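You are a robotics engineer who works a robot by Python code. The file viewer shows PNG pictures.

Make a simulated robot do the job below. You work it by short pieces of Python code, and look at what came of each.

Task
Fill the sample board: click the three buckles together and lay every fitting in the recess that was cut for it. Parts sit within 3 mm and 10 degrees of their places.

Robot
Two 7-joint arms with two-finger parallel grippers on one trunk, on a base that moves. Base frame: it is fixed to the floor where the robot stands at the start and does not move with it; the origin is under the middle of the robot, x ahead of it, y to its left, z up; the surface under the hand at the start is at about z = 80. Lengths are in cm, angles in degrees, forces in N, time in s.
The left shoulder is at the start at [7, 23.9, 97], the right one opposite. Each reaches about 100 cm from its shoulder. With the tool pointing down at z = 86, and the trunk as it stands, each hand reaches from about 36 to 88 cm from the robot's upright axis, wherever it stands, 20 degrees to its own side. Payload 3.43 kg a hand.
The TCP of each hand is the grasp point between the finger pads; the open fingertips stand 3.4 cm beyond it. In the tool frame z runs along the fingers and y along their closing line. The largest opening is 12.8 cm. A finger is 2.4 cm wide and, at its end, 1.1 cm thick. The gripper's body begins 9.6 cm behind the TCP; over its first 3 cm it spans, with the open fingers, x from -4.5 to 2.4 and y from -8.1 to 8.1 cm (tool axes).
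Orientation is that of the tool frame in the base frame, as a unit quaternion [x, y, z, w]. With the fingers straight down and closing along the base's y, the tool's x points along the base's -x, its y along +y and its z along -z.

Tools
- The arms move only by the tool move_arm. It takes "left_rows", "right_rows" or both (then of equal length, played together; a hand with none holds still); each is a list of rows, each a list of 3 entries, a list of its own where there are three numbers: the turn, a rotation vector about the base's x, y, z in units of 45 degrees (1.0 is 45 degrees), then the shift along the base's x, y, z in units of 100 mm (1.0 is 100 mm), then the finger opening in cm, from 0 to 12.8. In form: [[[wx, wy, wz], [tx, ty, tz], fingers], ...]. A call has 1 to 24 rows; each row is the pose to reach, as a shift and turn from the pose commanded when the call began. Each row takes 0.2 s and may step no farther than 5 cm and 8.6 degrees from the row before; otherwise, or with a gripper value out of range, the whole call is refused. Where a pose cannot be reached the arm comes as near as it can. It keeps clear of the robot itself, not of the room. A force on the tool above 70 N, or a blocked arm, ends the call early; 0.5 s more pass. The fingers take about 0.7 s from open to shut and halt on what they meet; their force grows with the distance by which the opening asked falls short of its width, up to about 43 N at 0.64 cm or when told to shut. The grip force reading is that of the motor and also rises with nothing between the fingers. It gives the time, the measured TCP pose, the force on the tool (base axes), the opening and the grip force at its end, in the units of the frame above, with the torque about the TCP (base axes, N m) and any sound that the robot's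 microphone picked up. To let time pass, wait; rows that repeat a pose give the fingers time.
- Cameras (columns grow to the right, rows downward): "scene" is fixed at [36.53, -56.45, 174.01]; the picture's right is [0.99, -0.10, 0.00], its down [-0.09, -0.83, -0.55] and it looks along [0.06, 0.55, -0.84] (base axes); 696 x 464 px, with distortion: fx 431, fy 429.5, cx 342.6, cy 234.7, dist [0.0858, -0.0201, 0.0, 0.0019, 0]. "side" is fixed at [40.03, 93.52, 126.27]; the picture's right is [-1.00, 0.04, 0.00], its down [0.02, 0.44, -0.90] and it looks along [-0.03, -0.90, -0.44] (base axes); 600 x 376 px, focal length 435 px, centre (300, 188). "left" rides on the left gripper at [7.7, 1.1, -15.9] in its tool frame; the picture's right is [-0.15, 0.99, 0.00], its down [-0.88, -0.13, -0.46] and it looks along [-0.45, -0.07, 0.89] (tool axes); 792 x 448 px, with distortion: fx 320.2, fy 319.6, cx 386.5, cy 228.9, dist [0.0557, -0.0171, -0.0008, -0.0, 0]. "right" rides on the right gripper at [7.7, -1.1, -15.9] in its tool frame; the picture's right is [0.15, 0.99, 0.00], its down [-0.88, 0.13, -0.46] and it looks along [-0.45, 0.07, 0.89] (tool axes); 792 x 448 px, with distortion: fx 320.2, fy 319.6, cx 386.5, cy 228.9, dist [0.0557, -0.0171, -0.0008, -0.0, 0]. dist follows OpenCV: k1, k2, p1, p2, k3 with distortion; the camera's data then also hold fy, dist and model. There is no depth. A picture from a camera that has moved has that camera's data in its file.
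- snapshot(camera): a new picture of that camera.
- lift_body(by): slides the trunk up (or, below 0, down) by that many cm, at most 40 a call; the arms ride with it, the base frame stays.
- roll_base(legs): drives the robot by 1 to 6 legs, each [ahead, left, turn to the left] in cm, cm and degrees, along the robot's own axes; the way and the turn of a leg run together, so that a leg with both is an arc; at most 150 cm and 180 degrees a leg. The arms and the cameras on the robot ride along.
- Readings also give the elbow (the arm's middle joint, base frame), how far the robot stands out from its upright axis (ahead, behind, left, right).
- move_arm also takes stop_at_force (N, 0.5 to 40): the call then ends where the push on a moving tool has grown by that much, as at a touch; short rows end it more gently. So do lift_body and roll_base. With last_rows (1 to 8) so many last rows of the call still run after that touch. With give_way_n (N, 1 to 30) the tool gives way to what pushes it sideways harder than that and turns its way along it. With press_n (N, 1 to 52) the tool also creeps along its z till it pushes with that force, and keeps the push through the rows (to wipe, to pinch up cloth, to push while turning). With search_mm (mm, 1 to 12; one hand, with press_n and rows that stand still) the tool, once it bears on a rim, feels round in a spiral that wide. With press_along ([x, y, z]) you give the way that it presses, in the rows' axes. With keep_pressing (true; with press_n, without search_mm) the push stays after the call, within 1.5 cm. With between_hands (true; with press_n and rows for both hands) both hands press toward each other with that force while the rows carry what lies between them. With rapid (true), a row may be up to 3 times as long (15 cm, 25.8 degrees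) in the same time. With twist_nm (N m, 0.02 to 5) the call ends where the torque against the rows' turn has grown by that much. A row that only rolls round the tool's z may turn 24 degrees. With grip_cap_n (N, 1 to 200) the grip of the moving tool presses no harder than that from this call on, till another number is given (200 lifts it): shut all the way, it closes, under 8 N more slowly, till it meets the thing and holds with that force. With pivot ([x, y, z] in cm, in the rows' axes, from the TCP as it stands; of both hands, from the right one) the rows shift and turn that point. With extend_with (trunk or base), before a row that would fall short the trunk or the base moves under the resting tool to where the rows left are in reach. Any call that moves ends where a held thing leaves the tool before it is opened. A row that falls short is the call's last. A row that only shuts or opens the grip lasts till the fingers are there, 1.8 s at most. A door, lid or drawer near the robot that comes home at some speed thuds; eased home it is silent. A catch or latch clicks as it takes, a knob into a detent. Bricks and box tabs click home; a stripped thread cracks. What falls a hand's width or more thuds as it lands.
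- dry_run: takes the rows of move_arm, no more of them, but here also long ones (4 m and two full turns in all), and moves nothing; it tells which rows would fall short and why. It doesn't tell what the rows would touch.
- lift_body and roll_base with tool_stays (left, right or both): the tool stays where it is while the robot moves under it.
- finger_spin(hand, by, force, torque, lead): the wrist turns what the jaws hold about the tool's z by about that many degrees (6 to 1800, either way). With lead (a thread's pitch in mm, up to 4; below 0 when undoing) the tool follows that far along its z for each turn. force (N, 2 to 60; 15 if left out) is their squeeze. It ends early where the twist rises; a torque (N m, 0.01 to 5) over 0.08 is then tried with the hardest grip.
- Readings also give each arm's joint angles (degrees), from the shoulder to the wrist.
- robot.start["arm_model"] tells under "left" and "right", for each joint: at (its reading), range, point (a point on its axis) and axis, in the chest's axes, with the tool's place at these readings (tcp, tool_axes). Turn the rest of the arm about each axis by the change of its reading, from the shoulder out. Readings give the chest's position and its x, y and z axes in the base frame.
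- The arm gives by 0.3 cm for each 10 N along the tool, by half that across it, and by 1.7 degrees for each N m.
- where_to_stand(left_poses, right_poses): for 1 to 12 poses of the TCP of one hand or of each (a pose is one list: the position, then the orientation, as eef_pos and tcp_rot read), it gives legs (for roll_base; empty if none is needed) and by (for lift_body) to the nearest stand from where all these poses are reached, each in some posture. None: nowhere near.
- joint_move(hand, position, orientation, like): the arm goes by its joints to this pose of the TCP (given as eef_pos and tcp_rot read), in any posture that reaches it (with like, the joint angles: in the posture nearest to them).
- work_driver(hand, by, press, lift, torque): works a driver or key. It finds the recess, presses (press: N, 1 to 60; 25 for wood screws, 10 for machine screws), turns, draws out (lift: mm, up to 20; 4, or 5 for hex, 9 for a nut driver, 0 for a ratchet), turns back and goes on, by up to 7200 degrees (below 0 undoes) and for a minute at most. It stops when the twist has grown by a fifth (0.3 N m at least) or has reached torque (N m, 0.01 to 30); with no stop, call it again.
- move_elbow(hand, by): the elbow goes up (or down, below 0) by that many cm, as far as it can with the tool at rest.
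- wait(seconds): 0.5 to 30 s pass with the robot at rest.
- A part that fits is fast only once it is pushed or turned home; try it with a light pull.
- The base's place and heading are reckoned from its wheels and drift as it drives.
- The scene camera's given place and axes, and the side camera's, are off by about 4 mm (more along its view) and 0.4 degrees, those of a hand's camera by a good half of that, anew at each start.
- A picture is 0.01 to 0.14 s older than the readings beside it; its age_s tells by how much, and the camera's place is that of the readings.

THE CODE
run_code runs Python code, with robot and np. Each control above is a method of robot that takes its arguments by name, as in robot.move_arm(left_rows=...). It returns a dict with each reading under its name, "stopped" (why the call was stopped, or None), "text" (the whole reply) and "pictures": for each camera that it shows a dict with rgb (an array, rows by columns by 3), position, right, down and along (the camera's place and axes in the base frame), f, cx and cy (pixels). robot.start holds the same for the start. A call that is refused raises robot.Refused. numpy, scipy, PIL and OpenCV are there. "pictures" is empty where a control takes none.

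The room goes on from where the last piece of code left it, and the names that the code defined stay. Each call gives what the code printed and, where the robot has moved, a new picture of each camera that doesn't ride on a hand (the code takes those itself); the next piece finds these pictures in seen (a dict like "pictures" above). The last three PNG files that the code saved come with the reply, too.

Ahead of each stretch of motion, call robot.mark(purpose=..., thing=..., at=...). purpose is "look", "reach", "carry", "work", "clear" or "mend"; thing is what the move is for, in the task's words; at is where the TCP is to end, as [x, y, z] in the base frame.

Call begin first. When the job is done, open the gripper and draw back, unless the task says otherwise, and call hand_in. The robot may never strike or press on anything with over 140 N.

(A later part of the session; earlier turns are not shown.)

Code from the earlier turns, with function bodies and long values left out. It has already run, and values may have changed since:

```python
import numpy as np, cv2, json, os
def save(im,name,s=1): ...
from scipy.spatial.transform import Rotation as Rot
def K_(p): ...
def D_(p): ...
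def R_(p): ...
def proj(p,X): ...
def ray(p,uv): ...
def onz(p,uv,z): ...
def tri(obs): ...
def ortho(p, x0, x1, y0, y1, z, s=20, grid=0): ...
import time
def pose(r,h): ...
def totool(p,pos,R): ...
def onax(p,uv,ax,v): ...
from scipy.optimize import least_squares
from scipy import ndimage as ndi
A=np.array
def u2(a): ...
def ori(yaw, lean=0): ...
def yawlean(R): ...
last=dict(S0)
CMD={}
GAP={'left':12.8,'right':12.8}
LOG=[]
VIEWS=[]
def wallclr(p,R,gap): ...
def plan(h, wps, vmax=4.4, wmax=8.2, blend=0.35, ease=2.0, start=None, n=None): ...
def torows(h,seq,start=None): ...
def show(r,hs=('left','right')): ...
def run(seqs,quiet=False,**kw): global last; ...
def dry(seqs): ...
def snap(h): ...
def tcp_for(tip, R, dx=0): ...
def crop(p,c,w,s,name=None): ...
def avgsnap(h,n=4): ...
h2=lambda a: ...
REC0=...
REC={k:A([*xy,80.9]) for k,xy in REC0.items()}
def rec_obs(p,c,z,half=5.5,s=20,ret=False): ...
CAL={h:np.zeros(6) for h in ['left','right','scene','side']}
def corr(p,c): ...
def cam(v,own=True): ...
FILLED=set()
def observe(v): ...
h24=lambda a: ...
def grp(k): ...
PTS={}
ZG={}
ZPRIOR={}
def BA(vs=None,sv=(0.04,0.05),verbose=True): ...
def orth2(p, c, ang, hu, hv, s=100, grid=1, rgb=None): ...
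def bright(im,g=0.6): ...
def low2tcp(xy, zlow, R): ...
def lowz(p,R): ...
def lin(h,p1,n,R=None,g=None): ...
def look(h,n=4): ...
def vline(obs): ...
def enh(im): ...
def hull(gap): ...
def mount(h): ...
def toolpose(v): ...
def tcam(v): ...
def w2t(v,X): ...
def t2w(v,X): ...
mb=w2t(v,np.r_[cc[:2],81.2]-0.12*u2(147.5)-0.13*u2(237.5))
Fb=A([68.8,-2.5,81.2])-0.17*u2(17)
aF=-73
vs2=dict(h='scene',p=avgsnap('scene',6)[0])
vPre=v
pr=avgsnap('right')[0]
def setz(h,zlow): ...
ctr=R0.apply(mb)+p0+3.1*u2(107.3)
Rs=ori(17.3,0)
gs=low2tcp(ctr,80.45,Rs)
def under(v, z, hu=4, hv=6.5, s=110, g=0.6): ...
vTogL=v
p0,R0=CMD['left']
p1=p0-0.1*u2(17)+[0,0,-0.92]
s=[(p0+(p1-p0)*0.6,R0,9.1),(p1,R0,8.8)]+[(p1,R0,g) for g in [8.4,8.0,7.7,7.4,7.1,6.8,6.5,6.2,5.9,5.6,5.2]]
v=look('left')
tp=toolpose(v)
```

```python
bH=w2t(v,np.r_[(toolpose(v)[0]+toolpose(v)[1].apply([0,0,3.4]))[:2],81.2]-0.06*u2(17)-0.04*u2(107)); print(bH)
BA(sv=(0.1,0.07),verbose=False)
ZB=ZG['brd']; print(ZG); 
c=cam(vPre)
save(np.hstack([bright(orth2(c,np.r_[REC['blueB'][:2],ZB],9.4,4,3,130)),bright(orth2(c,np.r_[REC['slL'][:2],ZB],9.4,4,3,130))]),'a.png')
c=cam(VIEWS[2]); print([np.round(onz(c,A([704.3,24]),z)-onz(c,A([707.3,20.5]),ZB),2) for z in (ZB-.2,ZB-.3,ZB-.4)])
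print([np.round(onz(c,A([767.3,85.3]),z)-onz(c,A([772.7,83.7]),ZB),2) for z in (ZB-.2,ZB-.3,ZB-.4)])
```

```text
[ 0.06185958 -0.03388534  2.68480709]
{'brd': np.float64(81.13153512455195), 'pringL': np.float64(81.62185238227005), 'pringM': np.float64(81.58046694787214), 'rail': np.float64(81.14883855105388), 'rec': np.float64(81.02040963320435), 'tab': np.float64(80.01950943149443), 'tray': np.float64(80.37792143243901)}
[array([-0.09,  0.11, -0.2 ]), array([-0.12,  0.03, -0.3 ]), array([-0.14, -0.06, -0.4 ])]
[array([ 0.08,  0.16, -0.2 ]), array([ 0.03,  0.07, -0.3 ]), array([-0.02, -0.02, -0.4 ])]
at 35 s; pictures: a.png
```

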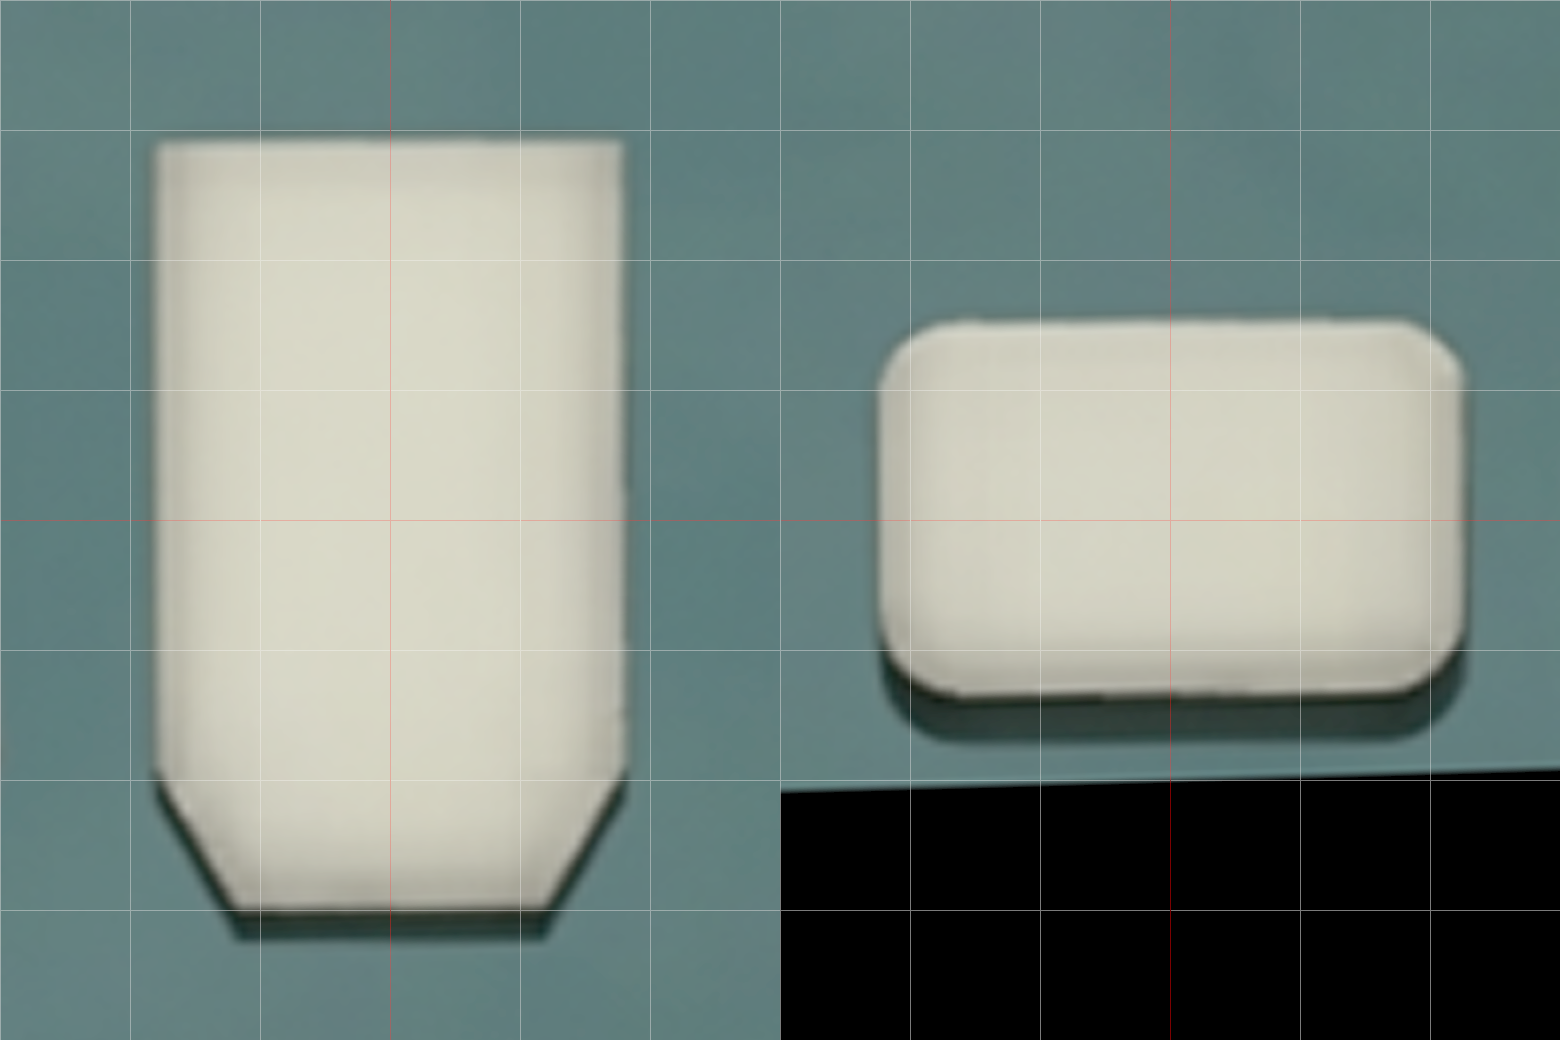

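```python
KIND={'blackB':'hex','redB':'hex','blueB':'hex','yellow':'circ','green':'circ','ringL':'circ','ringM':'circ','ringS':'circ','slL':'rr','slS':'rr','triL':'tri','triS':'tri','dL':'D','dS':'D','togL':'tog','togM':'tog','togS':'tog'}
SH0={'blackB':[7.0,4.8,1.1,3.4],'redB':[5.6,2.8,1.1,1.8],'blueB':[6.17,3.65,1.1,2.4],'yellow':[.85],'green':[1.15],'ringL':[2.52],'ringM':[1.95],'ringS':[1.48],'slL':[3.25,4.5,.6],'slS':[2.6,3.1,.55],'triL':[3.4,3.9,.5],'triS':[2.2,2.5,.45],'dL':[3.9,4.7,.5],'dS':[2.9,3.2,.45],'togL':[5.5,1.6,1.1,2.],'togM':[4.4,1.45,1.0,1.6],'togS':[3.4,1.3,.9,1.2]}
def skel(kind,q):
    if kind=='circ': return np.zeros((1,2)),q[0]
    if kind=='hex':
        L,W,c,w=q; return A([[L/2,-W/2],[L/2,W/2],[-L/2+c,W/2],[-L/2,w/2],[-L/2,-w/2],[-L/2+c,-W/2]]),0.
    if kind=='rr':
        a,b,r=q; a=a/2-r;b=b/2-r; return A([[a,-b],[a,b],[-a,b],[-a,-b]]),r
    if kind=='tri':
        h,w,r=q; return A([[2*h/3,0],[-h/3,w/2],[-h/3,-w/2]]),r
    if kind=='D':
        H,W,r=q; R=W/2-r; t=np.radians(np.linspace(-90,90,17)); c=H/2-W/2; b=min(-H/2+r,c-1e-3)
        return np.r_[np.c_[c+R*np.cos(t),R*np.sin(t)],[[b,R],[b,-R]]],r
    if kind=='tog':
        L,W,w,m=q; return A([[w/2,-L/2],[W/2,-m/2],[W/2,m/2],[w/2,L/2],[-w/2,L/2],[-W/2,m/2],[-W/2,-m/2],[-w/2,-L/2]]),0.
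def sdf(V,r,X):
    if len(V)==1: return np.linalg.norm(X-V[0],axis=1)-r
    E=np.roll(V,-1,0)-V; D=X[:,None]-V[None]; t=np.clip((D*E).sum(-1)/np.maximum((E*E).sum(-1),1e-9),0,1)
    d=np.linalg.norm(D-t[...,None]*E,axis=-1).min(1); ins=((E[:,0]*D[...,1]-E[:,1]*D[...,0])>=0).all(1)
    return np.where(ins,-d,d)-r
def outline(V,r,ds=0.2,margin=0.0):
    Pn=[];Nn=[]
    if len(V)==1:
        t=np.linspace(0,2*np.pi,max(16,int(2*np.pi*r/ds)),endpoint=False); n=np.c_[np.cos(t),np.sin(t)]; return V[0]+r*n,n
    E=np.roll(V,-1,0)-V; l=np.linalg.norm(E,axis=1); N=np.c_[E[:,1],-E[:,0]]/np.maximum(l,1e-9)[:,None]
    for i in range(len(V)):
        m=margin if r==0 else 0
        if l[i]>2*m+0.02:
            k=max(1,int(round((l[i]-2*m)/ds)))
            for t in (m+(np.arange(k)+.5)/k*(l[i]-2*m))/l[i]: Pn.append(V[i]+t*E[i]+r*N[i]);Nn.append(N[i])
        j=(i+1)%len(V)
        if r>0:
            a0=np.arctan2(N[i,1],N[i,0]);da=(np.arctan2(N[j,1],N[j,0])-a0)%(2*np.pi); k=int(round(da*r/ds))
            for a in a0+da*(np.arange(k)+.5)/max(k,1): n=A([np.cos(a),np.sin(a)]);Pn.append(V[j]+r*n);Nn.append(n)
        elif margin==0: Pn.append(V[j]);Nn.append(N[j])
    return A(Pn),A(Nn)
def rot2(a): a=np.radians(a); return A([[np.cos(a),-np.sin(a)],[np.sin(a),np.cos(a)]])
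AB=9.4; DEP=0.3; BIAS={h:0. for h in CAL}
SH={k:np.r_[REC[k][:2]+u2(AB)[:2]*{'hex':-.15,'D':.15}.get(KIND[k],0),SH0[k]] for k in KIND}
def samp(img,uv): return np.stack([ndi.map_coordinates(img[...,c].astype(np.float32),[uv[...,1],uv[...,0]],order=3,mode='nearest',prefilter=False) for c in range(3)],-1)
def edges(v,rng=0.3,keys=None):
    c=cam(v); img=c['rgb']; Hh,Ww=img.shape[:2]; out={}
    for k in keys or KIND:
        if k in FILLED and keys is None and not v.get('early'): continue
        V,r=skel(KIND[k],SH[k][2:]); p,n=outline(V,r,0.22,0.22); M=rot2(AB); p=p@M.T+SH[k][:2]; n=n@M.T
        z=np.where(((c['position'][:2]-p)*n).sum(1)<0,ZB-DEP,ZB); X=np.c_[p,z]; N=np.c_[n,0*z]
        if ((X-c['position'])@A(c['along'])).min()<5: continue
        u0=proj(c,X); du=(proj(c,X+0.05*N)-u0)/0.05; T=np.c_[-n[:,1],n[:,0],0*z]; dt=proj(c,X+0.05*T)-u0
        nn=np.c_[dt[:,1],-dt[:,0]]; nn/=np.linalg.norm(nn,axis=1,keepdims=True); sc=(nn*du).sum(1); nn*=np.sign(sc)[:,None]; sc=np.abs(sc)
        w=3.0 if v['h']=='right' else 2.0
        ok=(u0[:,0]>6)&(u0[:,0]<Ww-7)&(u0[:,1]>6)&(u0[:,1]<Hh-7)
        if ok.sum()<3: continue
        u0,nn,sc,X,N=u0[ok],nn[ok],sc[ok],X[ok],N[ok]
        R0=max(rng*np.median(sc),1.5)+w; ts=np.arange(-R0,R0+.01,0.2)
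        S=samp(img,u0[:,None]+ts[None,:,None]*nn[:,None]); f=S[...,0]; g=-(f[:,2:]-f[:,:-2]); tg=ts[1:-1]
        go=samp(img,proj(c,np.c_[(X+0.3*N)[:,:2],np.full(len(X),ZB)])+nn*w)
        res=[]
        for i in range(len(u0)):
            gi=np.where(np.abs(tg)<=R0-w,g[i],-1); j=gi.argmax()
            if abs(tg[j])>=R0-w-0.2: continue
            sel=(np.abs(tg-tg[j])<=w)&(g[i]>0.4*g[i,j]); ww=g[i][sel]-0.4*g[i,j]
            if ww.sum()<=0: continue
            t=(tg[sel]*ww).sum()/ww.sum()
            ci=S[i,np.argmin(abs(ts-(t-w)))]; co=S[i,np.argmin(abs(ts-(t+w)))]
            cream=ci[0]>co[0]+45 and 0.9<ci[1]/ci[0]<1.13 and 0.72<ci[2]/ci[0]<1.02
            green=go[i,1]>1.28*go[i,0] and go[i,2]>1.2*go[i,0] and go[i,1]>0.8*go[i,2] and co[1]>1.05*co[0] and co[1]>0.8*co[2]
            if cream and green: res.append(np.r_[u0[i]+t*nn[i],sc[i]])
        if len(res)>=3:
            res=A(res); nrm=cv2.undistortPointsIter(res[:,:2].reshape(-1,1,2).copy(),K_(c),D_(c),None,None,(3,50,1e-9)).reshape(-1,2)
            out[k]=(res[:,:2],np.c_[nrm,np.ones(len(nrm))],res[:,2])
    v['E']=out; return sum(len(e[0]) for e in out.values())
def eres(c,E,sh,ab,zb,dep,bias):
    M=R_(c); Rm=rot2(ab); out=[]
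    for k,(uv,nrm,sc) in E.items():
        d=nrm@M; V,r=skel(KIND[k],sh[k][2:]); s=[]
        for z in (zb,zb-dep):
            X=c['position'][:2]+d[:,:2]*((z-c['position'][2])/d[:,2])[:,None]; s.append(sdf(V,r,(X-sh[k][:2])@Rm))
        out.append(np.maximum(*s)*sc-bias)
    return np.concatenate(out) if out else np.zeros(0)
from scipy.sparse import lil_matrix
SV=np.r_[[.1]*3,[.07]*3]; ZCON=[]
def BA2(vs=None,verbose=True,nfev=25):
    global AB,ZB,DEP
    vs=[w for w in (vs or VIEWS) if w.get('E') or w.get('obs')]
    keys=[k for k in sorted({k for w in vs for k in w.get('obs',{})}) if k not in REC0 and sum(k in w.get('obs',{}) for w in vs)>=2]
    for k in keys:
        if k not in PTS: PTS[k]=tri([(cam(w),w['obs'][k]) for w in vs if k in w.get('obs',{})])[0]
    gs=sorted({grp(k) for k in keys}|{'brd'}); hs=list(CAL); hv=[w for w in vs if w['h'] in('left','right')]
    names=[];vals=[]
    def add(n,x): names.append(n); vals.append(np.atleast_1d(A(x,float)))
    for h in hs: add(('c',h),CAL[h]); add(('b',h),BIAS[h])
    for k in KIND: add(('s',k),SH[k])
    for k in keys: add(('p',k),PTS[k][:2])
    for g in gs: add(('z',g),ZB if g=='brd' else np.mean([PTS[k][2] for k in keys if grp(k)==g]))
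    add('ab',AB); add('dep',DEP)
    for i,w in enumerate(hv): add(('d',id(w)),w.get('d',np.zeros(6)))
    off=np.r_[0,np.cumsum([len(x) for x in vals])]; I={n:np.arange(off[i],off[i+1]) for i,n in enumerate(names)}; x=np.concatenate(vals)
    blocks=[]
    def camof(x,w): return corr(w['p'],x[I['c',w['h']]]+(x[I['d',id(w)]] if ('d',id(w)) in I else 0))
    for w in vs:
        base=np.r_[I['c',w['h']],I.get(('d',id(w)),[])].astype(int); sg={'left':.45,'right':.7,'scene':.7,'side':1.2}[w['h']]
        for k,e in w.get('E',{}).items():
            blocks.append((np.r_[base,I['s',k],I['ab'],I['dep'],I['z','brd'],I['b',w['h']]],lambda x,w=w,k=k,e=e,sg=sg:eres(camof(x,w),{k:e},{k:x[I['s',k]]},x[I['ab']][0],x[I['z','brd']][0],x[I['dep']][0],x[I['b',w['h']]][0])/sg,(w,sg)))
        for k in keys:
            if k in w.get('obs',{}): blocks.append((np.r_[base,I['p',k],I['z',grp(k)]],lambda x,w=w,k=k:(proj(camof(x,w),np.r_[x[I['p',k]],x[I['z',grp(k)]]])-w['obs'][k])/.6,None))
    pm=np.zeros(len(x));ps=np.full(len(x),1e3)
    for i,h in enumerate(hs): ps[I['c',h]]=np.r_[[.2]*3,[.25]*3] if i<2 else np.r_[.4,.4,.8,[.4]*3]; ps[I['b',h]]=.15
    for w in hv: ps[I['d',id(w)]]=SV
    for k in KIND: pm[I['s',k]]=np.r_[SH[k][:2],SH0[k]]; ps[I['s',k]]=.4
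    pm[I['dep']]=.3;ps[I['dep']]=.03;pm[I['ab']]=9.4
    for k in keys: pm[I['p',k]]=PTS[k][:2]
    for g in gs: pm[I['z',g]]=x[I['z',g]]
    for g,(z,s) in ZPRIOR.items():
        if g in gs: pm[I['z',g]]=z;ps[I['z',g]]=s
    for it in range(6):
        H=np.diag(1/ps**2); gvec=(x-pm)/ps**2; st={}
        for idx,f,tag in blocks:
            r0=f(x); J=np.empty((len(r0),len(idx)))
            for a,j in enumerate(idx):
                x[j]+=1e-3; J[:,a]=(f(x)-r0)/1e-3; x[j]-=1e-3
            wt=1/(1+(r0/1.5)**2) if it>0 else 1/(1+(r0/4)**2)
            H[np.ix_(idx,idx)]+=J.T@(J*wt[:,None]); gvec[idx]+=J.T@(wt*r0)
            if tag: st.setdefault(id(tag[0]),[]).append(r0*tag[1])
        dx=np.linalg.solve(H,-gvec); x=x+dx
        if np.abs(dx).max()<4e-3: break
    sd=np.sqrt(np.diag(np.linalg.inv(H)))
    for h in hs: CAL[h]=x[I['c',h]]; BIAS[h]=x[I['b',h]][0]
    for k in KIND: SH[k]=x[I['s',k]]
    for g in gs: ZG[g]=x[I['z',g]][0]
    for k in keys: PTS[k]=np.r_[x[I['p',k]],ZG[grp(k)]]
    AB=x[I['ab']][0];DEP=x[I['dep']][0];ZB=ZG['brd']
    for w in hv: w['d']=x[I['d',id(w)]]
    if verbose:
        for h in hs: print(h,np.round(CAL[h],2),'+-',np.round(sd[I['c',h]],2),'bias %.2f'%BIAS[h])
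        print('AB %.2f DEP %.2f'%(AB,DEP),{g:(round(float(ZG[g]),2),round(float(sd[I['z',g]][0]),2)) for g in gs})
        for w in vs:
            if id(w) in st: e=np.concatenate(st[id(w)]); print(w['h'],len(e),'med %.2f'%np.median(abs(e)),np.round(w.get('d',0),2))
t0=time.time()
for rng in (0.45,0.25):
    print([edges(w,rng) for w in VIEWS]); BA2(verbose=rng<.3)
print(time.time()-t0)
for k in SH: print(k,np.round(SH[k],2))
def drawrec(im,c,ang,hu,hv,s,keys=None,col=(255,0,255),grow=0):
    for k in keys or KIND:
        V,r=skel(KIND[k],SH[k][2:]); p,n=outline(V,r,0.06); p=(p+grow*n)@rot2(AB).T+SH[k][:2]; q=(p-A(c)[:2])@rot2(ang)
        px=np.c_[(hv-q[:,1])*s-.5,(hu-q[:,0])*s-.5]
        cv2.polylines(im,[np.round(px*16).astype(np.int32)],True,col,1,cv2.LINE_AA,4)
    return im
cb=np.r_[np.mean([SH[k][:2] for k in SH],0)+[1.5,0],ZB]
for nm,w in (('a.png',VIEWS[1]),('b.png',VIEWS[0])): save(drawrec(orth2(cam(w),cb,AB,12.5,20.5,42,0),cb,AB,12.5,20.5,42),nm)
```

```text
[579, 869, 120, 485, 795, 18, 60, 52, 51, 188, 49, 861, 127, 157, 0, 0]
[603, 906, 120, 510, 831, 17, 59, 48, 50, 190, 48, 894, 147, 158, 0, 0]
left [ 0.05  0.28 -0.14 -0.15 -0.01  0.09] +- [0.06 0.06 0.09 0.06 0.07 0.08] bias 0.04
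right [-0.06 -0.14 -0.37  0.04  0.23 -0.01] +- [0.1  0.11 0.11 0.11 0.09 0.09] bias 0.20
scene [ 0.39  0.17  0.49 -0.26 -0.47 -0.03] +- [0.21 0.2  0.19 0.1  0.11 0.09] bias 0.00
side [-0.19  0.08  0.05  0.16 -0.01  0.  ] +- [0.16 0.15 0.19 0.07 0.09 0.1 ] bias 0.11
AB 9.62 DEP 0.34 {'brd': (81.23, 0.09), 'pringL': (81.6, 0.1), 'pringM': (81.58, 0.1), 'rail': (81.14, 0.11), 'tab': (80.02, 0.06), 'tray': (80.39, 0.1)}
left 603 med 0.06 [-0.01  0.    0.04 -0.01 -0.03  0.03]
right 906 med 0.06 [-0.04 -0.   -0.09  0.01  0.02 -0.01]
left 120 med 0.03 [ 0.09  0.04 -0.01 -0.03  0.01  0.02]
scene 510 med 0.06 0
side 831 med 0.08 0
left 17 med 0.03 [-0.09 -0.02 -0.09 -0.01  0.    0.01]
left 59 med 0.03 [ 0.04 -0.08  0.03 -0.01  0.01  0.02]
left 48 med 0.03 [-0.05  0.03  0.07  0.01  0.03 -0.  ]
left 50 med 0.03 [ 0.05  0.01 -0.06  0.   -0.02  0.01]
left 190 med 0.07 [ 0.06  0.11 -0.12  0.03 -0.01  0.01]
right 48 med 0.04 [ 0.02 -0.03 -0.   -0.   -0.    0.01]
scene 894 med 0.06 0
left 147 med 0.07 [-0.14 -0.05  0.08  0.03  0.03  0.  ]
left 158 med 0.08 [ 0.05  0.04  0.02 -0.03 -0.01 -0.09]
7.71089506149292
blackB [51.46 20.99  6.95  4.72  1.09  3.46]
redB [54.03  5.86  5.51  2.83  1.11  1.6 ]
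blueB [56.6  -9.27  6.12  3.62  1.07  2.38]
yellow [52.74 13.43  0.84]
green [55.31 -1.7   1.15]
ringL [43.24 20.24  2.56]
ringM [38.98  6.55  1.96]
ringS [47.52 -4.97  1.46]
slL [ 48.58 -11.27   3.19   4.52   0.65]
slS [40.04  0.25  2.5   3.11  0.68]
triL [41.11 -6.05  3.02  3.51  0.71]
triS [44.3  13.94  1.86  2.14  0.68]
dL [46.55  1.35  3.92  4.73  0.68]
dS [37.94 12.86  2.89  3.31  0.69]
togL [36.85 19.13  5.48  1.73  1.27  2.14]
togM [45.37  7.64  4.37  1.49  1.13  1.69]
togS [ 42.19 -12.36   3.37   1.31   1.     1.23]
at 35 s; pictures: a.png, b.png
```

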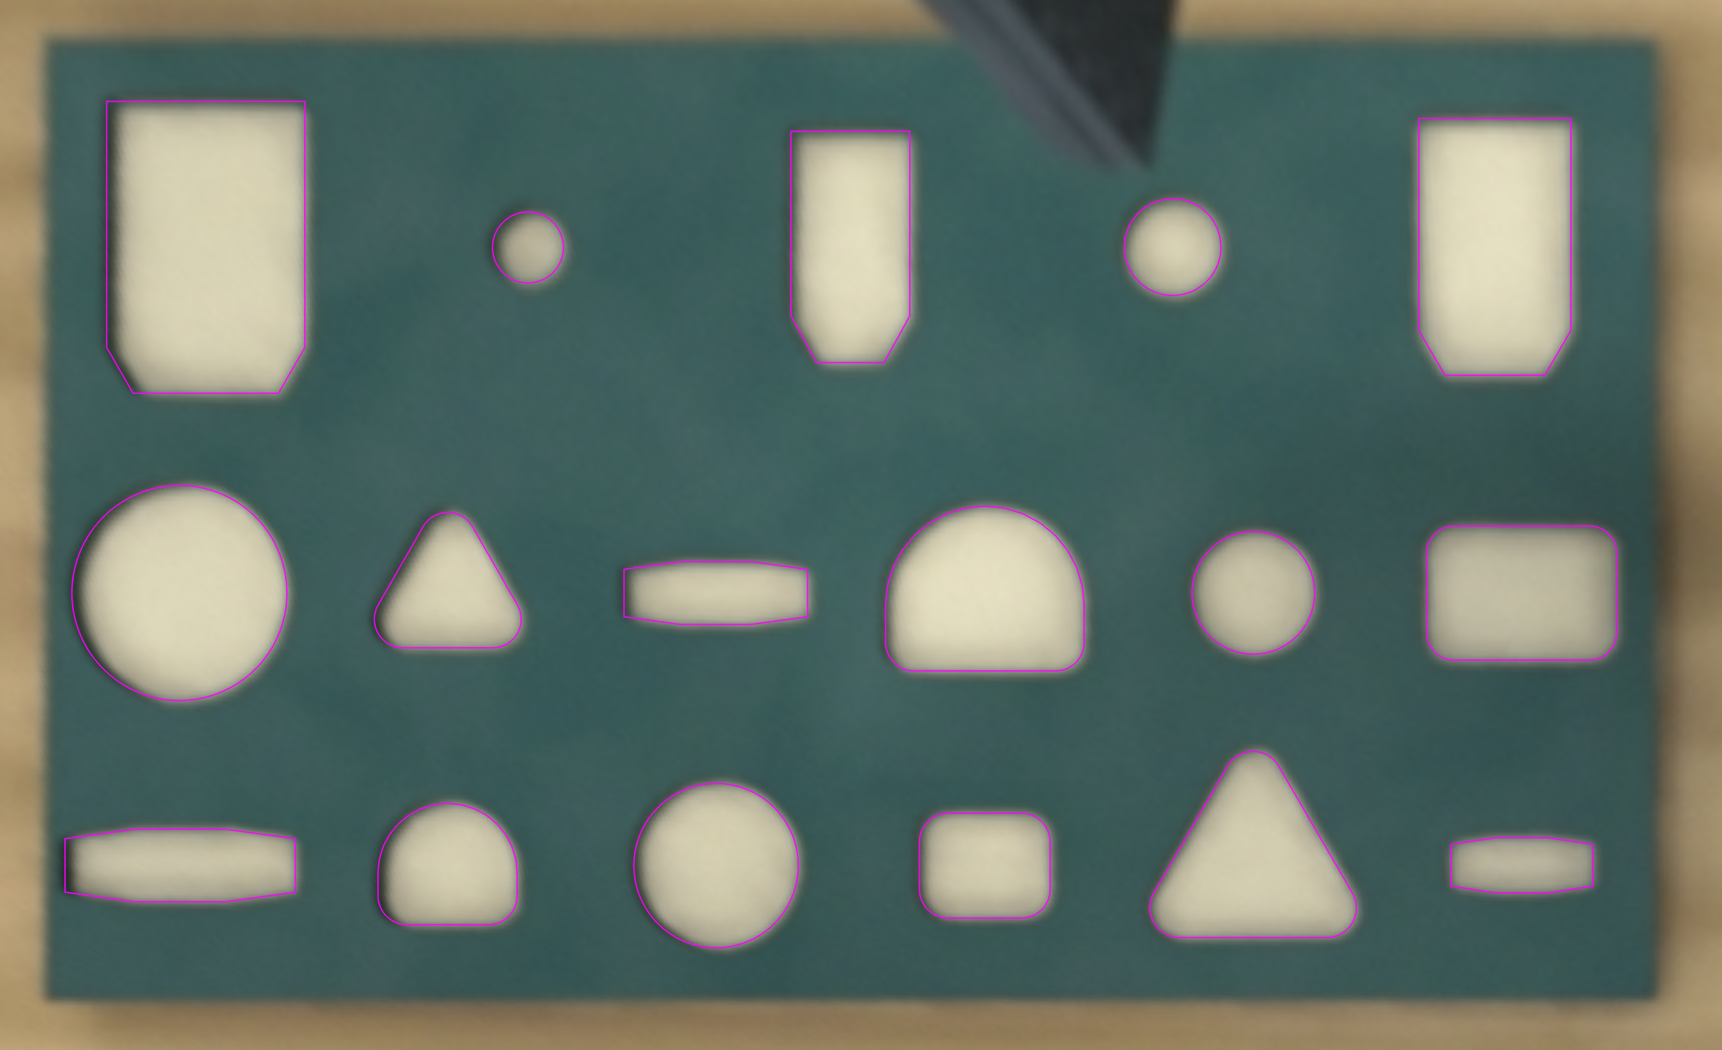

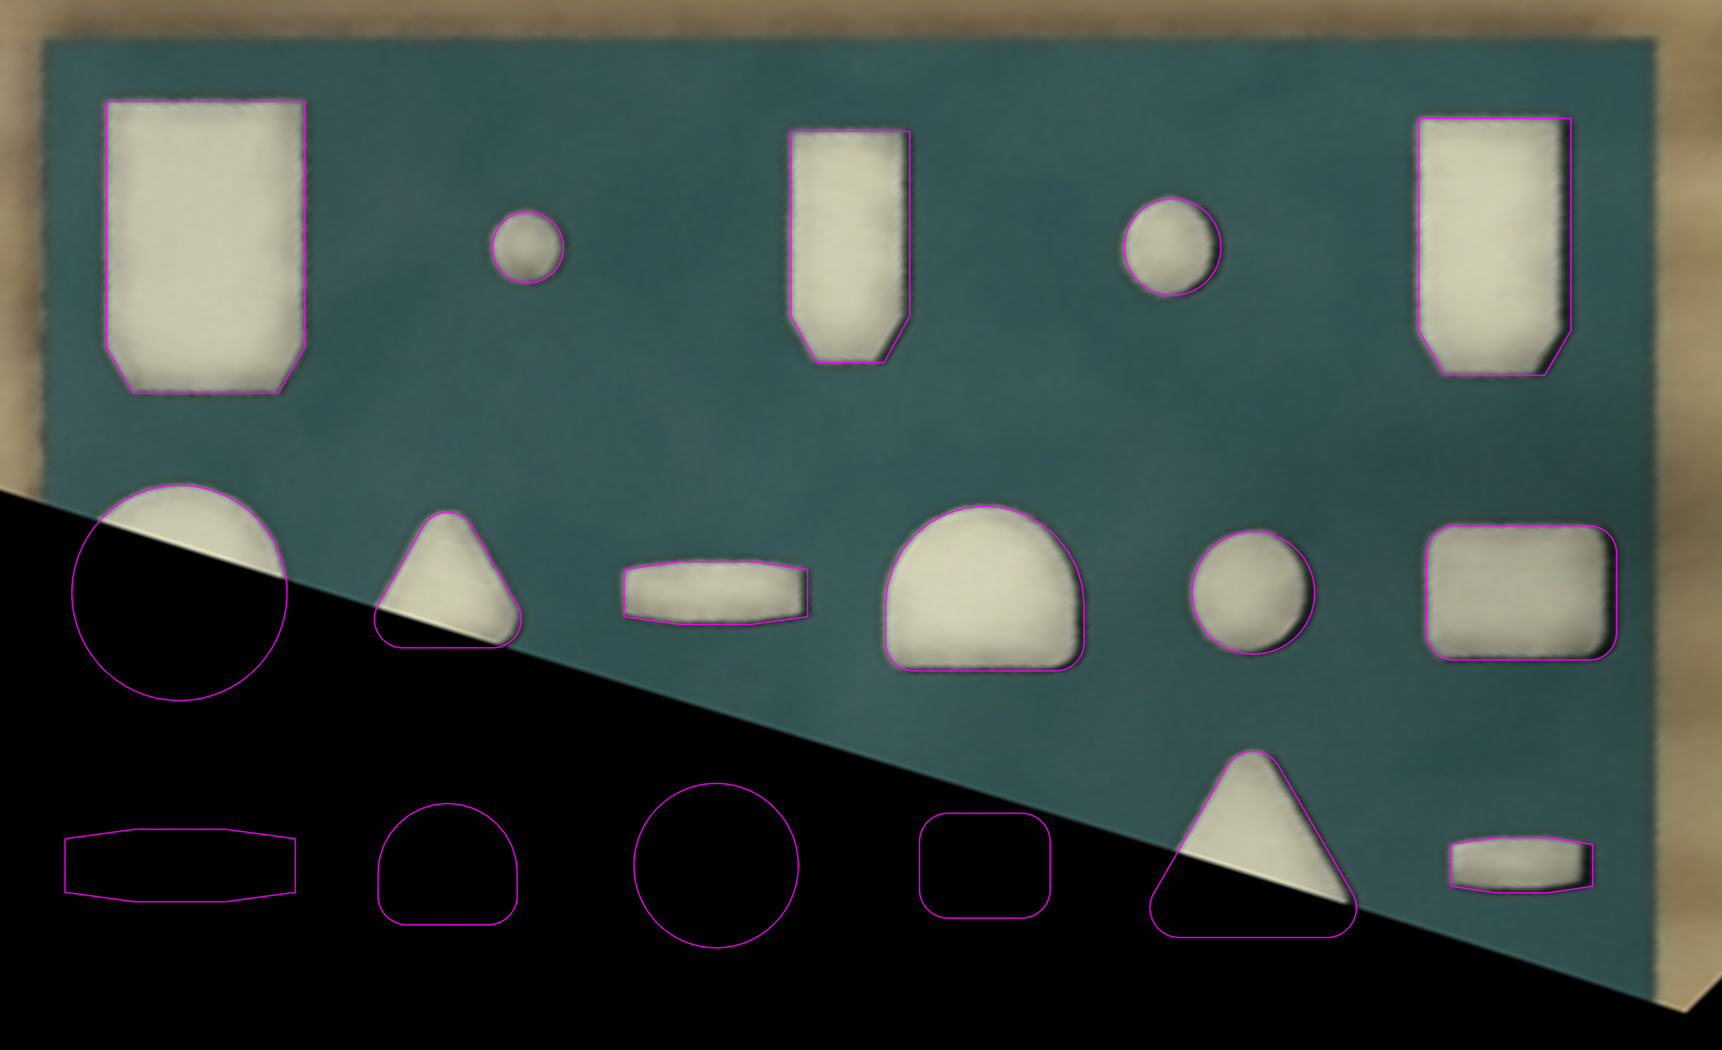

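```python
def localize(v,verbose=True):
    v['d']=np.zeros(6); sg={'left':.3,'right':.45}[v['h']]
    for rng in (0.45,0.2):
        n=edges(v,rng)
        if n<8: print('few edges',n); return n
        f=lambda d:np.r_[eres(corr(v['p'],CAL[v['h']]+d),v['E'],SH,AB,ZB,DEP,BIAS[v['h']])/sg,d/SV]
        o=least_squares(f,v['d'],loss='soft_l1',f_scale=1.5,diff_step=None,x_scale=.1); v['d']=o.x
    if verbose: print('loc',n,'med %.2f'%np.median(abs(o.fun[:-6])*sg),np.round(v['d'],2),{k:len(e[0]) for k,e in v['E'].items()})
    return n
def inhand(v,z,hu=3.2,hv=4.2,s=130,g=0.6):
    # plane z of the tool; up = -x (away from the camera), left = +y
    c=tcam(v); F=np.diag([-1.,1,-1]); q=dict(c)
    for k in ['position','right','down','along']: q[k]=F@c[k]
    return bright(orth2(q,[0,0,-z],0,hu,hv,s),g)
def tiptilt(h):
    return lowz(*toolpose(VIEWS[-1]))
mount('left');mount('right')
vSq=v
Rp=ori(AB+90,0); tgt=np.r_[SH['blueB'][:2],ZB+0.55]
p0,R0=CMD['left']; setz('left',80.45); p0=CMD['left'][0]
pp=tgt-Rp.apply([0.06,-0.04,3.8])
s=plan('left',[(p0+[-.8,-.2,3.0],ori(22),5.2),(pp+[.8,.2,2.0],ori(95),5.2),(pp,Rp,5.2)],vmax=2.6,blend=.5)
dry({'left':s}); print([round(float(lowz(p,R)),1) for p,R,g in s])
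robot.mark(purpose='carry',thing='blue buckle',at=(pp-[0,0,.9]).tolist())
r=run({'left':s})
v=look('left'); localize(v); tp=toolpose(v); print(np.round(tp[0]-CMD['left'][0],2),np.round(yawlean(tp[1]),2),lowz(*tp))
save(np.hstack([inhand(vSq,3.8,2.6,3.6,115),inhand(v,3.8,2.6,3.6,115)]),'a.png'); save(v['p']['rgb'],'b.png',2)
def over(v,k,zt,hu=3,hv=4.2,s=110,g=0.6):
    p,R=toolpose(v); z=(p+R.apply([0,0,zt]))[2]; c=np.r_[SH[k][:2],z]; a=yawlean(R)[0]; a=AB+round((a-AB)/90)*90
    return drawrec(bright(orth2(cam(v),c,a,hu,hv,s,0),g),c,a,hu,hv,s,[k])
save(np.hstack([over(v,'blueB',3.8,2.6,3.7,115),over(v,'blueB',2.8,2.6,3.7,115)]),'c.png')
```

```text
13 rows; wall {'left': np.float64(3.8)} every row is in reach
[81.1, 82.8, 83.5, 83.6, 83.7, 83.8, 83.8, 83.9, 84.0, 84.1, 84.1, 82.8, 82.2]
left t 40.1 p [56.48 -9.23 85.56] ylr [99.2  0.  -0.2] err [-0.07 -0.02 -0.02] F [-0.4, -0.8, -0.1] gap 5.87 28.2 q [117.8, 2.0, -108.7, 87.0, -60.7, 75.8, -4.1]
  stopped: None | ["left joints allow a turn about the tool's z of: [170.0, -190.0]"]
loc 196 med 0.08 [0.03 0.06 0.05 0.08 0.09 0.01] {'green': 14, 'ringS': 19, 'slL': 68, 'triL': 69, 'togS': 26}
[-0.08 -0.03  0.  ] [99.27 -0.13 -0.16] 82.17641602086304
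at 40 s; pictures: scene, side, a.png, b.png, c.png
```

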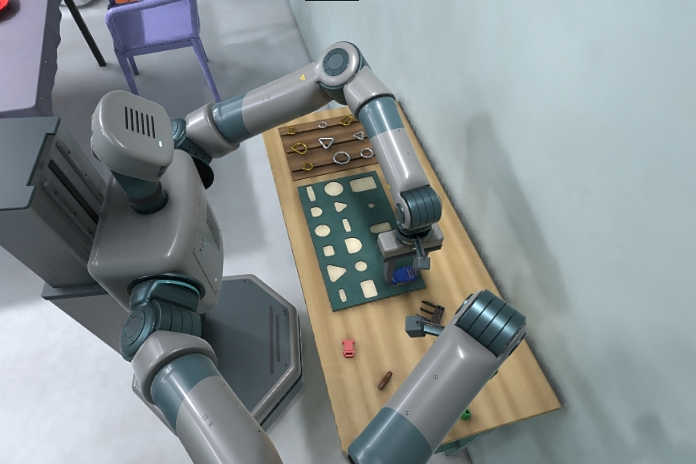

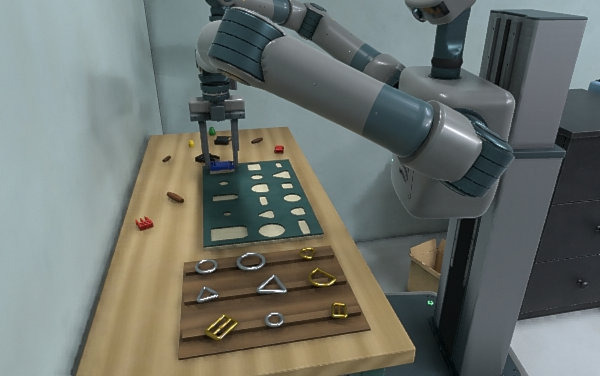

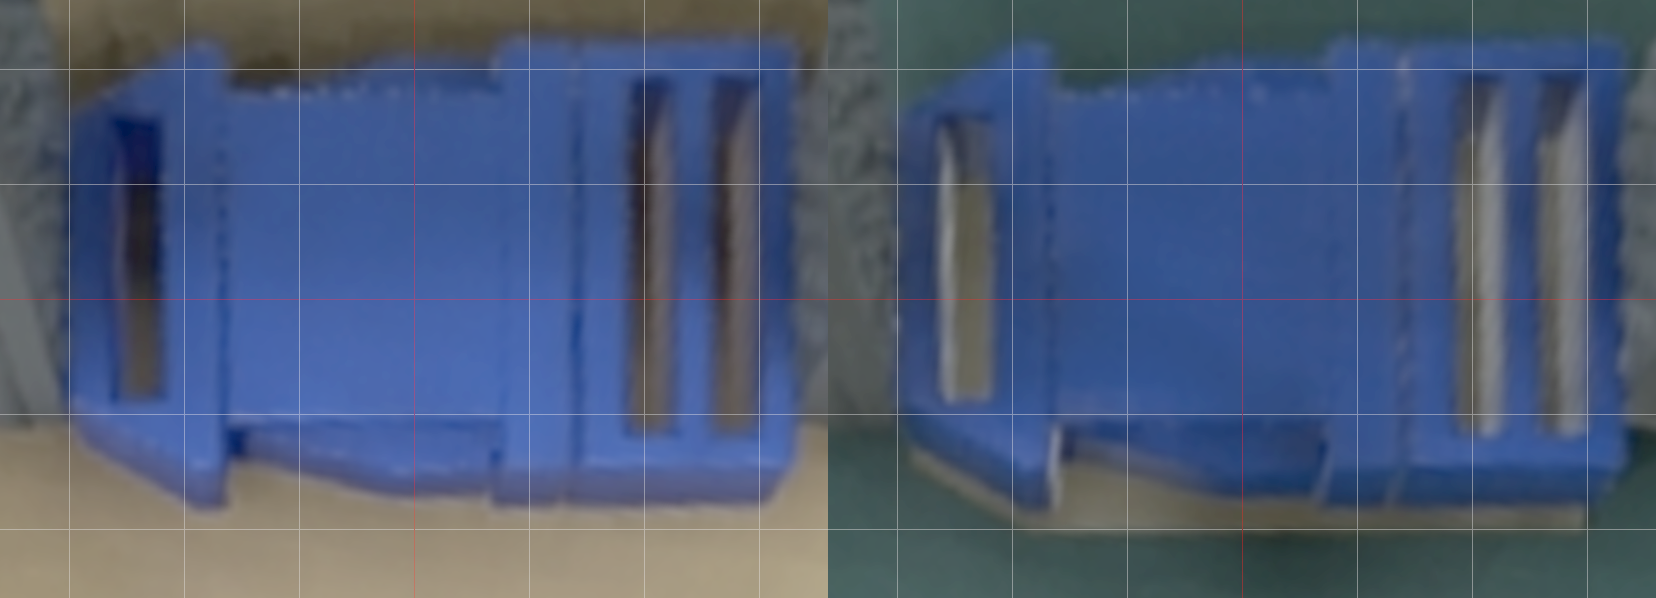

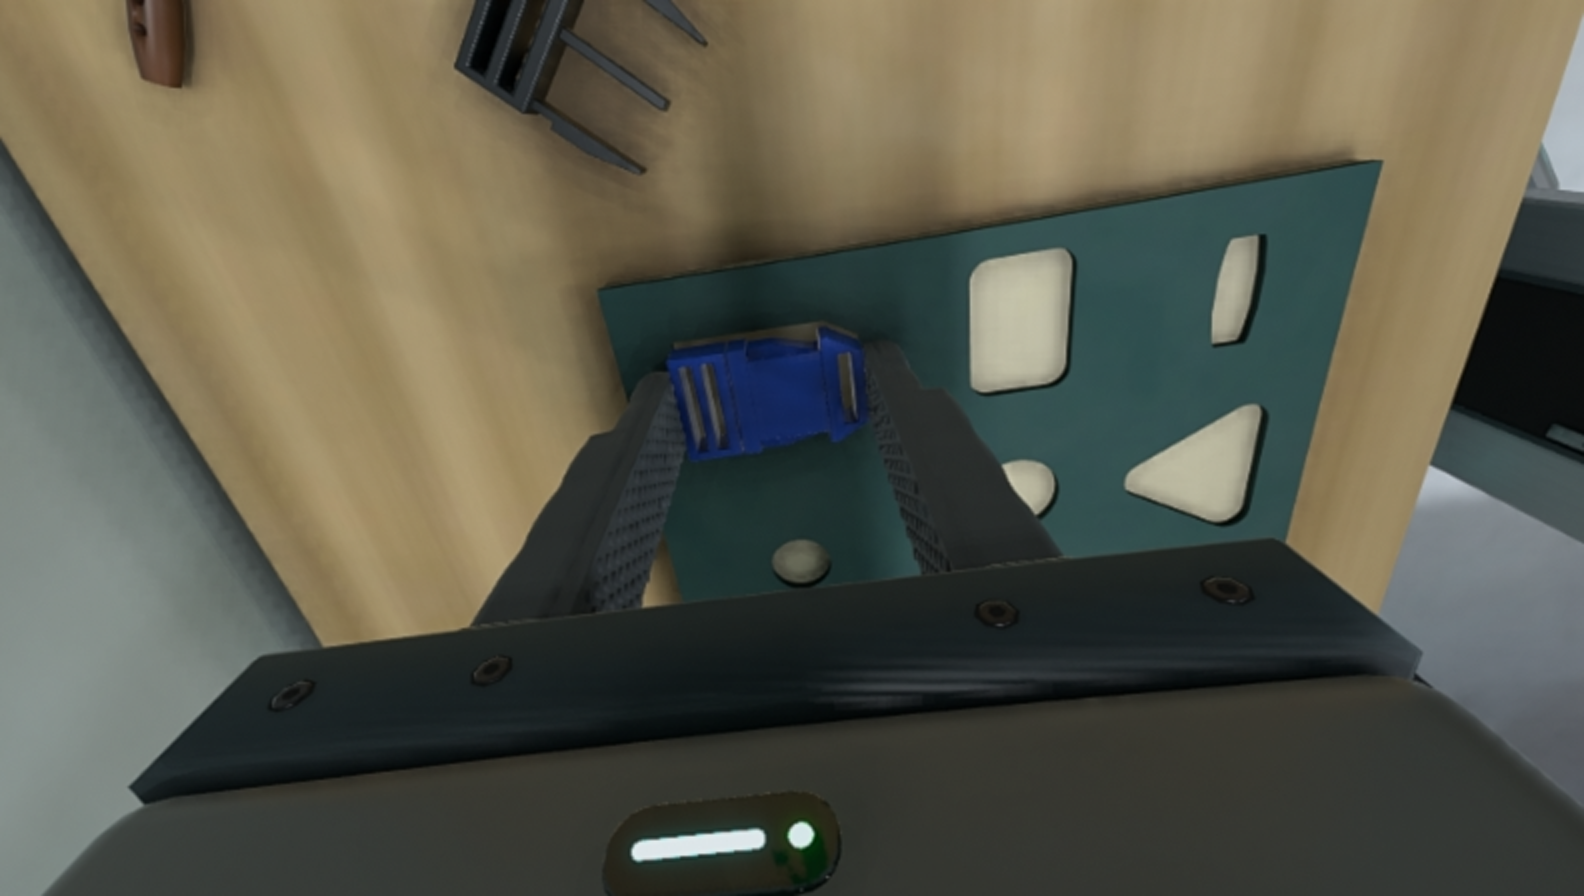

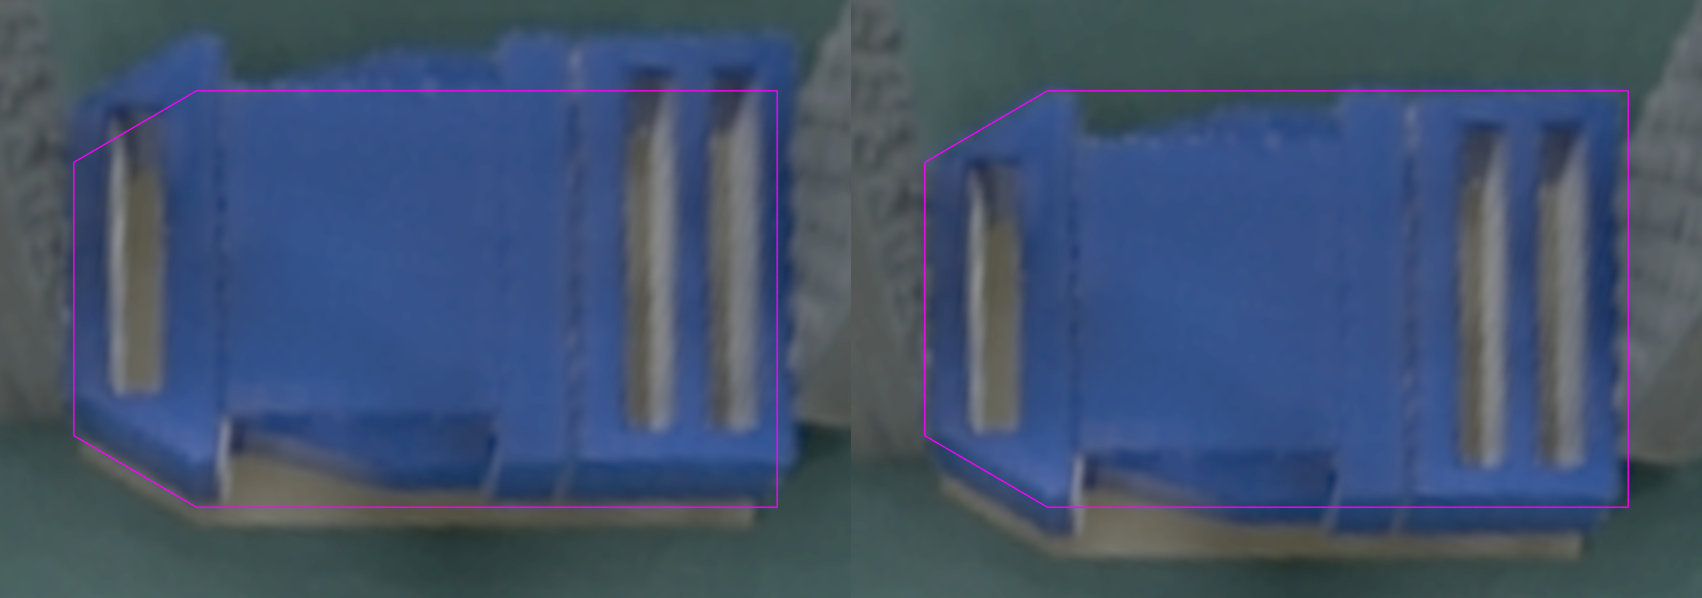

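```python
def run(seqs,quiet=False,**kw):
    global last
    N=max(len(s) for s in seqs.values())
    seqs={h:list(s)+[s[-1]]*(N-len(s)) for h,s in seqs.items()}
    k=int(np.ceil(N/24)); cuts=np.round(np.linspace(0,N,k+1)).astype(int)
    for a,b in zip(cuts[:-1],cuts[1:]):
        r=robot.move_arm(**{h+'_rows':torows(h,s[a:b]) for h,s in seqs.items()},**kw)
        last=r; LOG.append(r)
        for h,s in seqs.items():
            if r['stopped']:
                pm=pose(r,h)[0]; ps=A([CMD[h][0]]+[x[0] for x in s[a:b]]); best=(1e9,)
                for i in range(len(ps)-1):
                    e=ps[i+1]-ps[i]; t=np.clip((pm-ps[i])@e/max(e@e,1e-9),0,1); q=ps[i]+t*e
                    if np.linalg.norm(q-pm)<best[0]: best=(np.linalg.norm(q-pm),q,i)
                CMD[h]=(best[1],s[a+best[2]][1]); GAP[h]=s[a+best[2]][2]
            else: CMD[h]=(s[b-1][0].copy(),s[b-1][1]); GAP[h]=s[b-1][2]
        if not quiet or r['stopped']: show(r,list(seqs))
        if r['stopped']: break
    return r
def show(r,hs=('left','right')):
    for h in hs:
        p,R=pose(r,h)
        print(h,'t',r['time_s'],'p',p,'ylr',np.round(yawlean(R),1).tolist(),'err',np.round(p-CMD[h][0],2),'F',r[h+'_contact_force'],'gap',r[h+'_finger_gap'],r[h+'_finger_force'],'q',r[h+'_joint angles'])
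    ex=[l[:70] for l in r['text'].split('\n') if not l.startswith(('left','right','time_s','trunk','robot x','stands','chest','pictures'))]
    if ex: print('  ',ex)
def sync(v):
    # take the tool's place from a picture located on the board
    h=v['h']; CMD[h]=(toolpose(v)[0].copy(),CMD[h][1])
def down(h,dxy,fast,slow,step=0.08,dyaw=0,force=3):
    p0,R0=CMD[h]; R=Rot.from_euler('z',dyaw,degrees=True)*R0; p1=p0+np.r_[dxy[:2],0]; g=GAP[h]
    n=max(2,int(np.ceil(fast/0.3)))
    s=[(p1+[0,0,-fast*k/n],R,g) for k in range(1,n+1)]+[(p1+[0,0,-fast-step*k],R,g) for k in range(1,int(round(slow/step))+1)]
    return run({h:s},stop_at_force=force)
def report(v):
    tp=toolpose(v); print('tool',np.round(tp[0],2),np.round(yawlean(tp[1]),2),'low %.2f'%lowz(*tp),'vs cmd',np.round(tp[0]-CMD[v['h']][0],2))
sync(v)
r=down('left',-0.015*u2(99.6)-0.035*u2(189.6),0.4,0.9)
v=look('left'); localize(v); report(v)
save(np.hstack([over(v,'blueB',3.8,2.6,3.7,115),over(v,'blueB',2.8,2.6,3.7,115)]),'c.png')
```

```text
left t 45.5 p [56.48 -9.15 84.53] ylr [99.2, 0.0, 0.0] err [-0.02  0.1   0.  ] F [-0.1, -0.9, -0.1] gap 5.87 27.9 q [117.0, 2.1, -109.0, 87.3, -61.4, 75.2, -3.8]
   ['stopped in row 13 (left hand): the force on the tool changed by as muc']
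loc 189 med 0.08 [ 0.02  0.02 -0.06  0.07  0.07  0.04] {'green': 13, 'ringS': 20, 'slL': 68, 'triL': 62, 'togS': 26}
tool [56.55 -9.18 84.65] [ 9.929e+01 -8.000e-02 -6.000e-02] low 81.25 vs cmd [0.05 0.07 0.12]
at 46 s; pictures: scene, side, c.png
```

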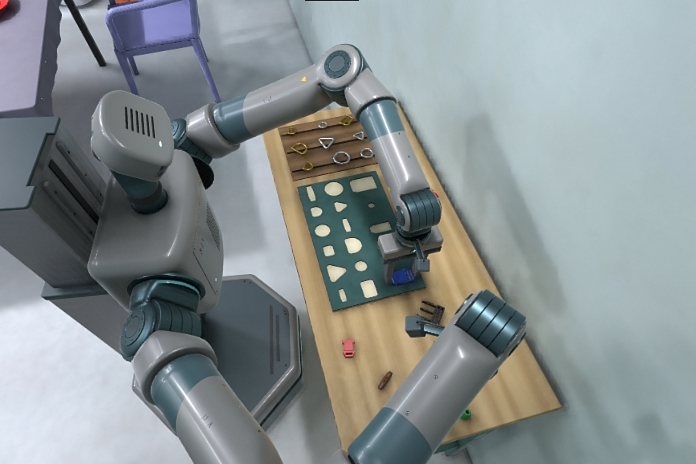

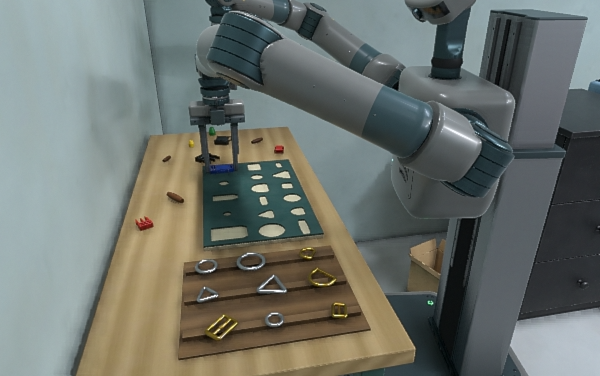

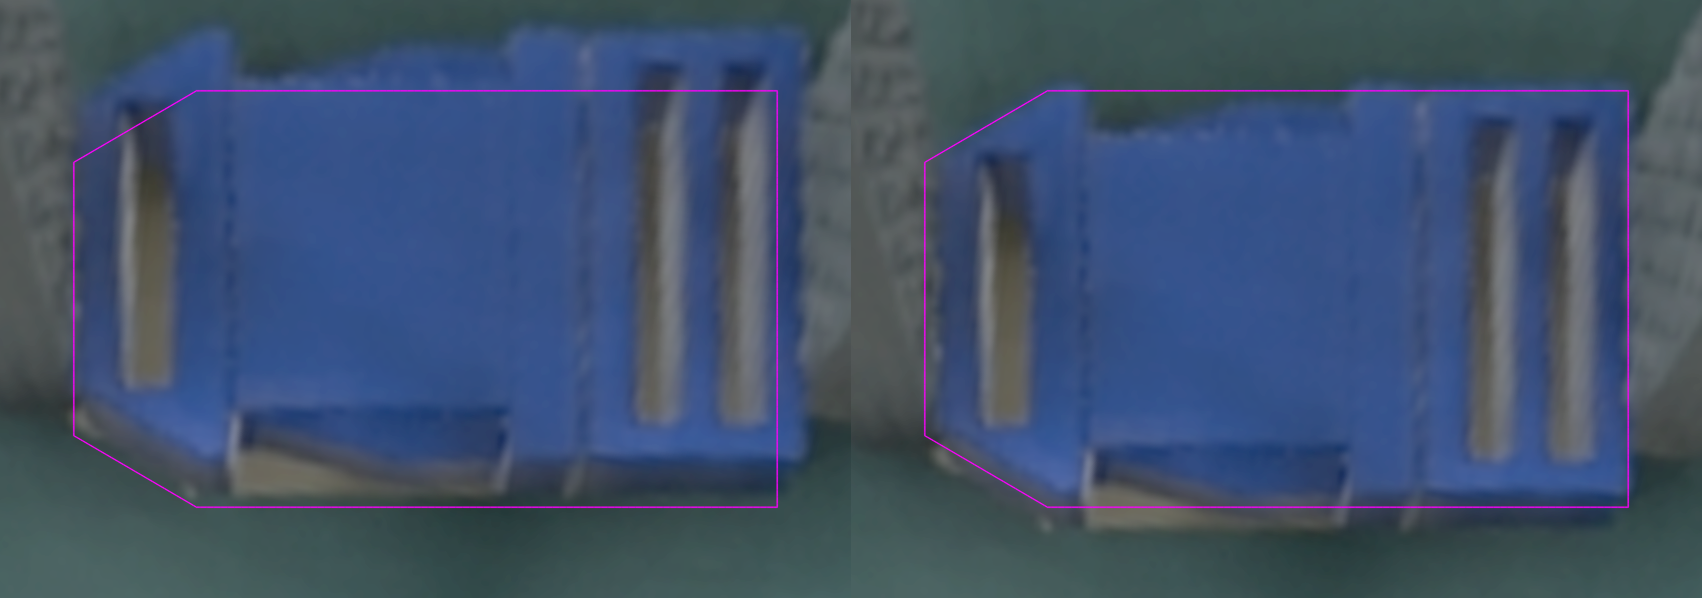

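```python
sync(v); FILLED.add('blueB')
for w in VIEWS: w['early']=True
cr=A([68.6,16.3,81.0])
save(np.hstack([bright(orth2(cam(w),cr,-55,4,2.8,100),.7) for w in (vTogL,VIEWS[0],VIEWS[4])]),'a.png')
cf=A([42.3,-24.6,81.0])
save(np.hstack([bright(orth2(cam(w),cf,88,3.5,2.8,100),.7) for w in (VIEWS[1],vs2)]),'b.png')
for l in (10,15,20,25):
    R=ori(125,l); print(l,wallclr(low2tcp(cr,80.1,R),R,4.2))
```

```text
10 0.4371511662220371
15 0.9592285039122714
20 1.4549161042701826
25 1.9437077600091897
at 46 s; pictures: a.png, b.png
```

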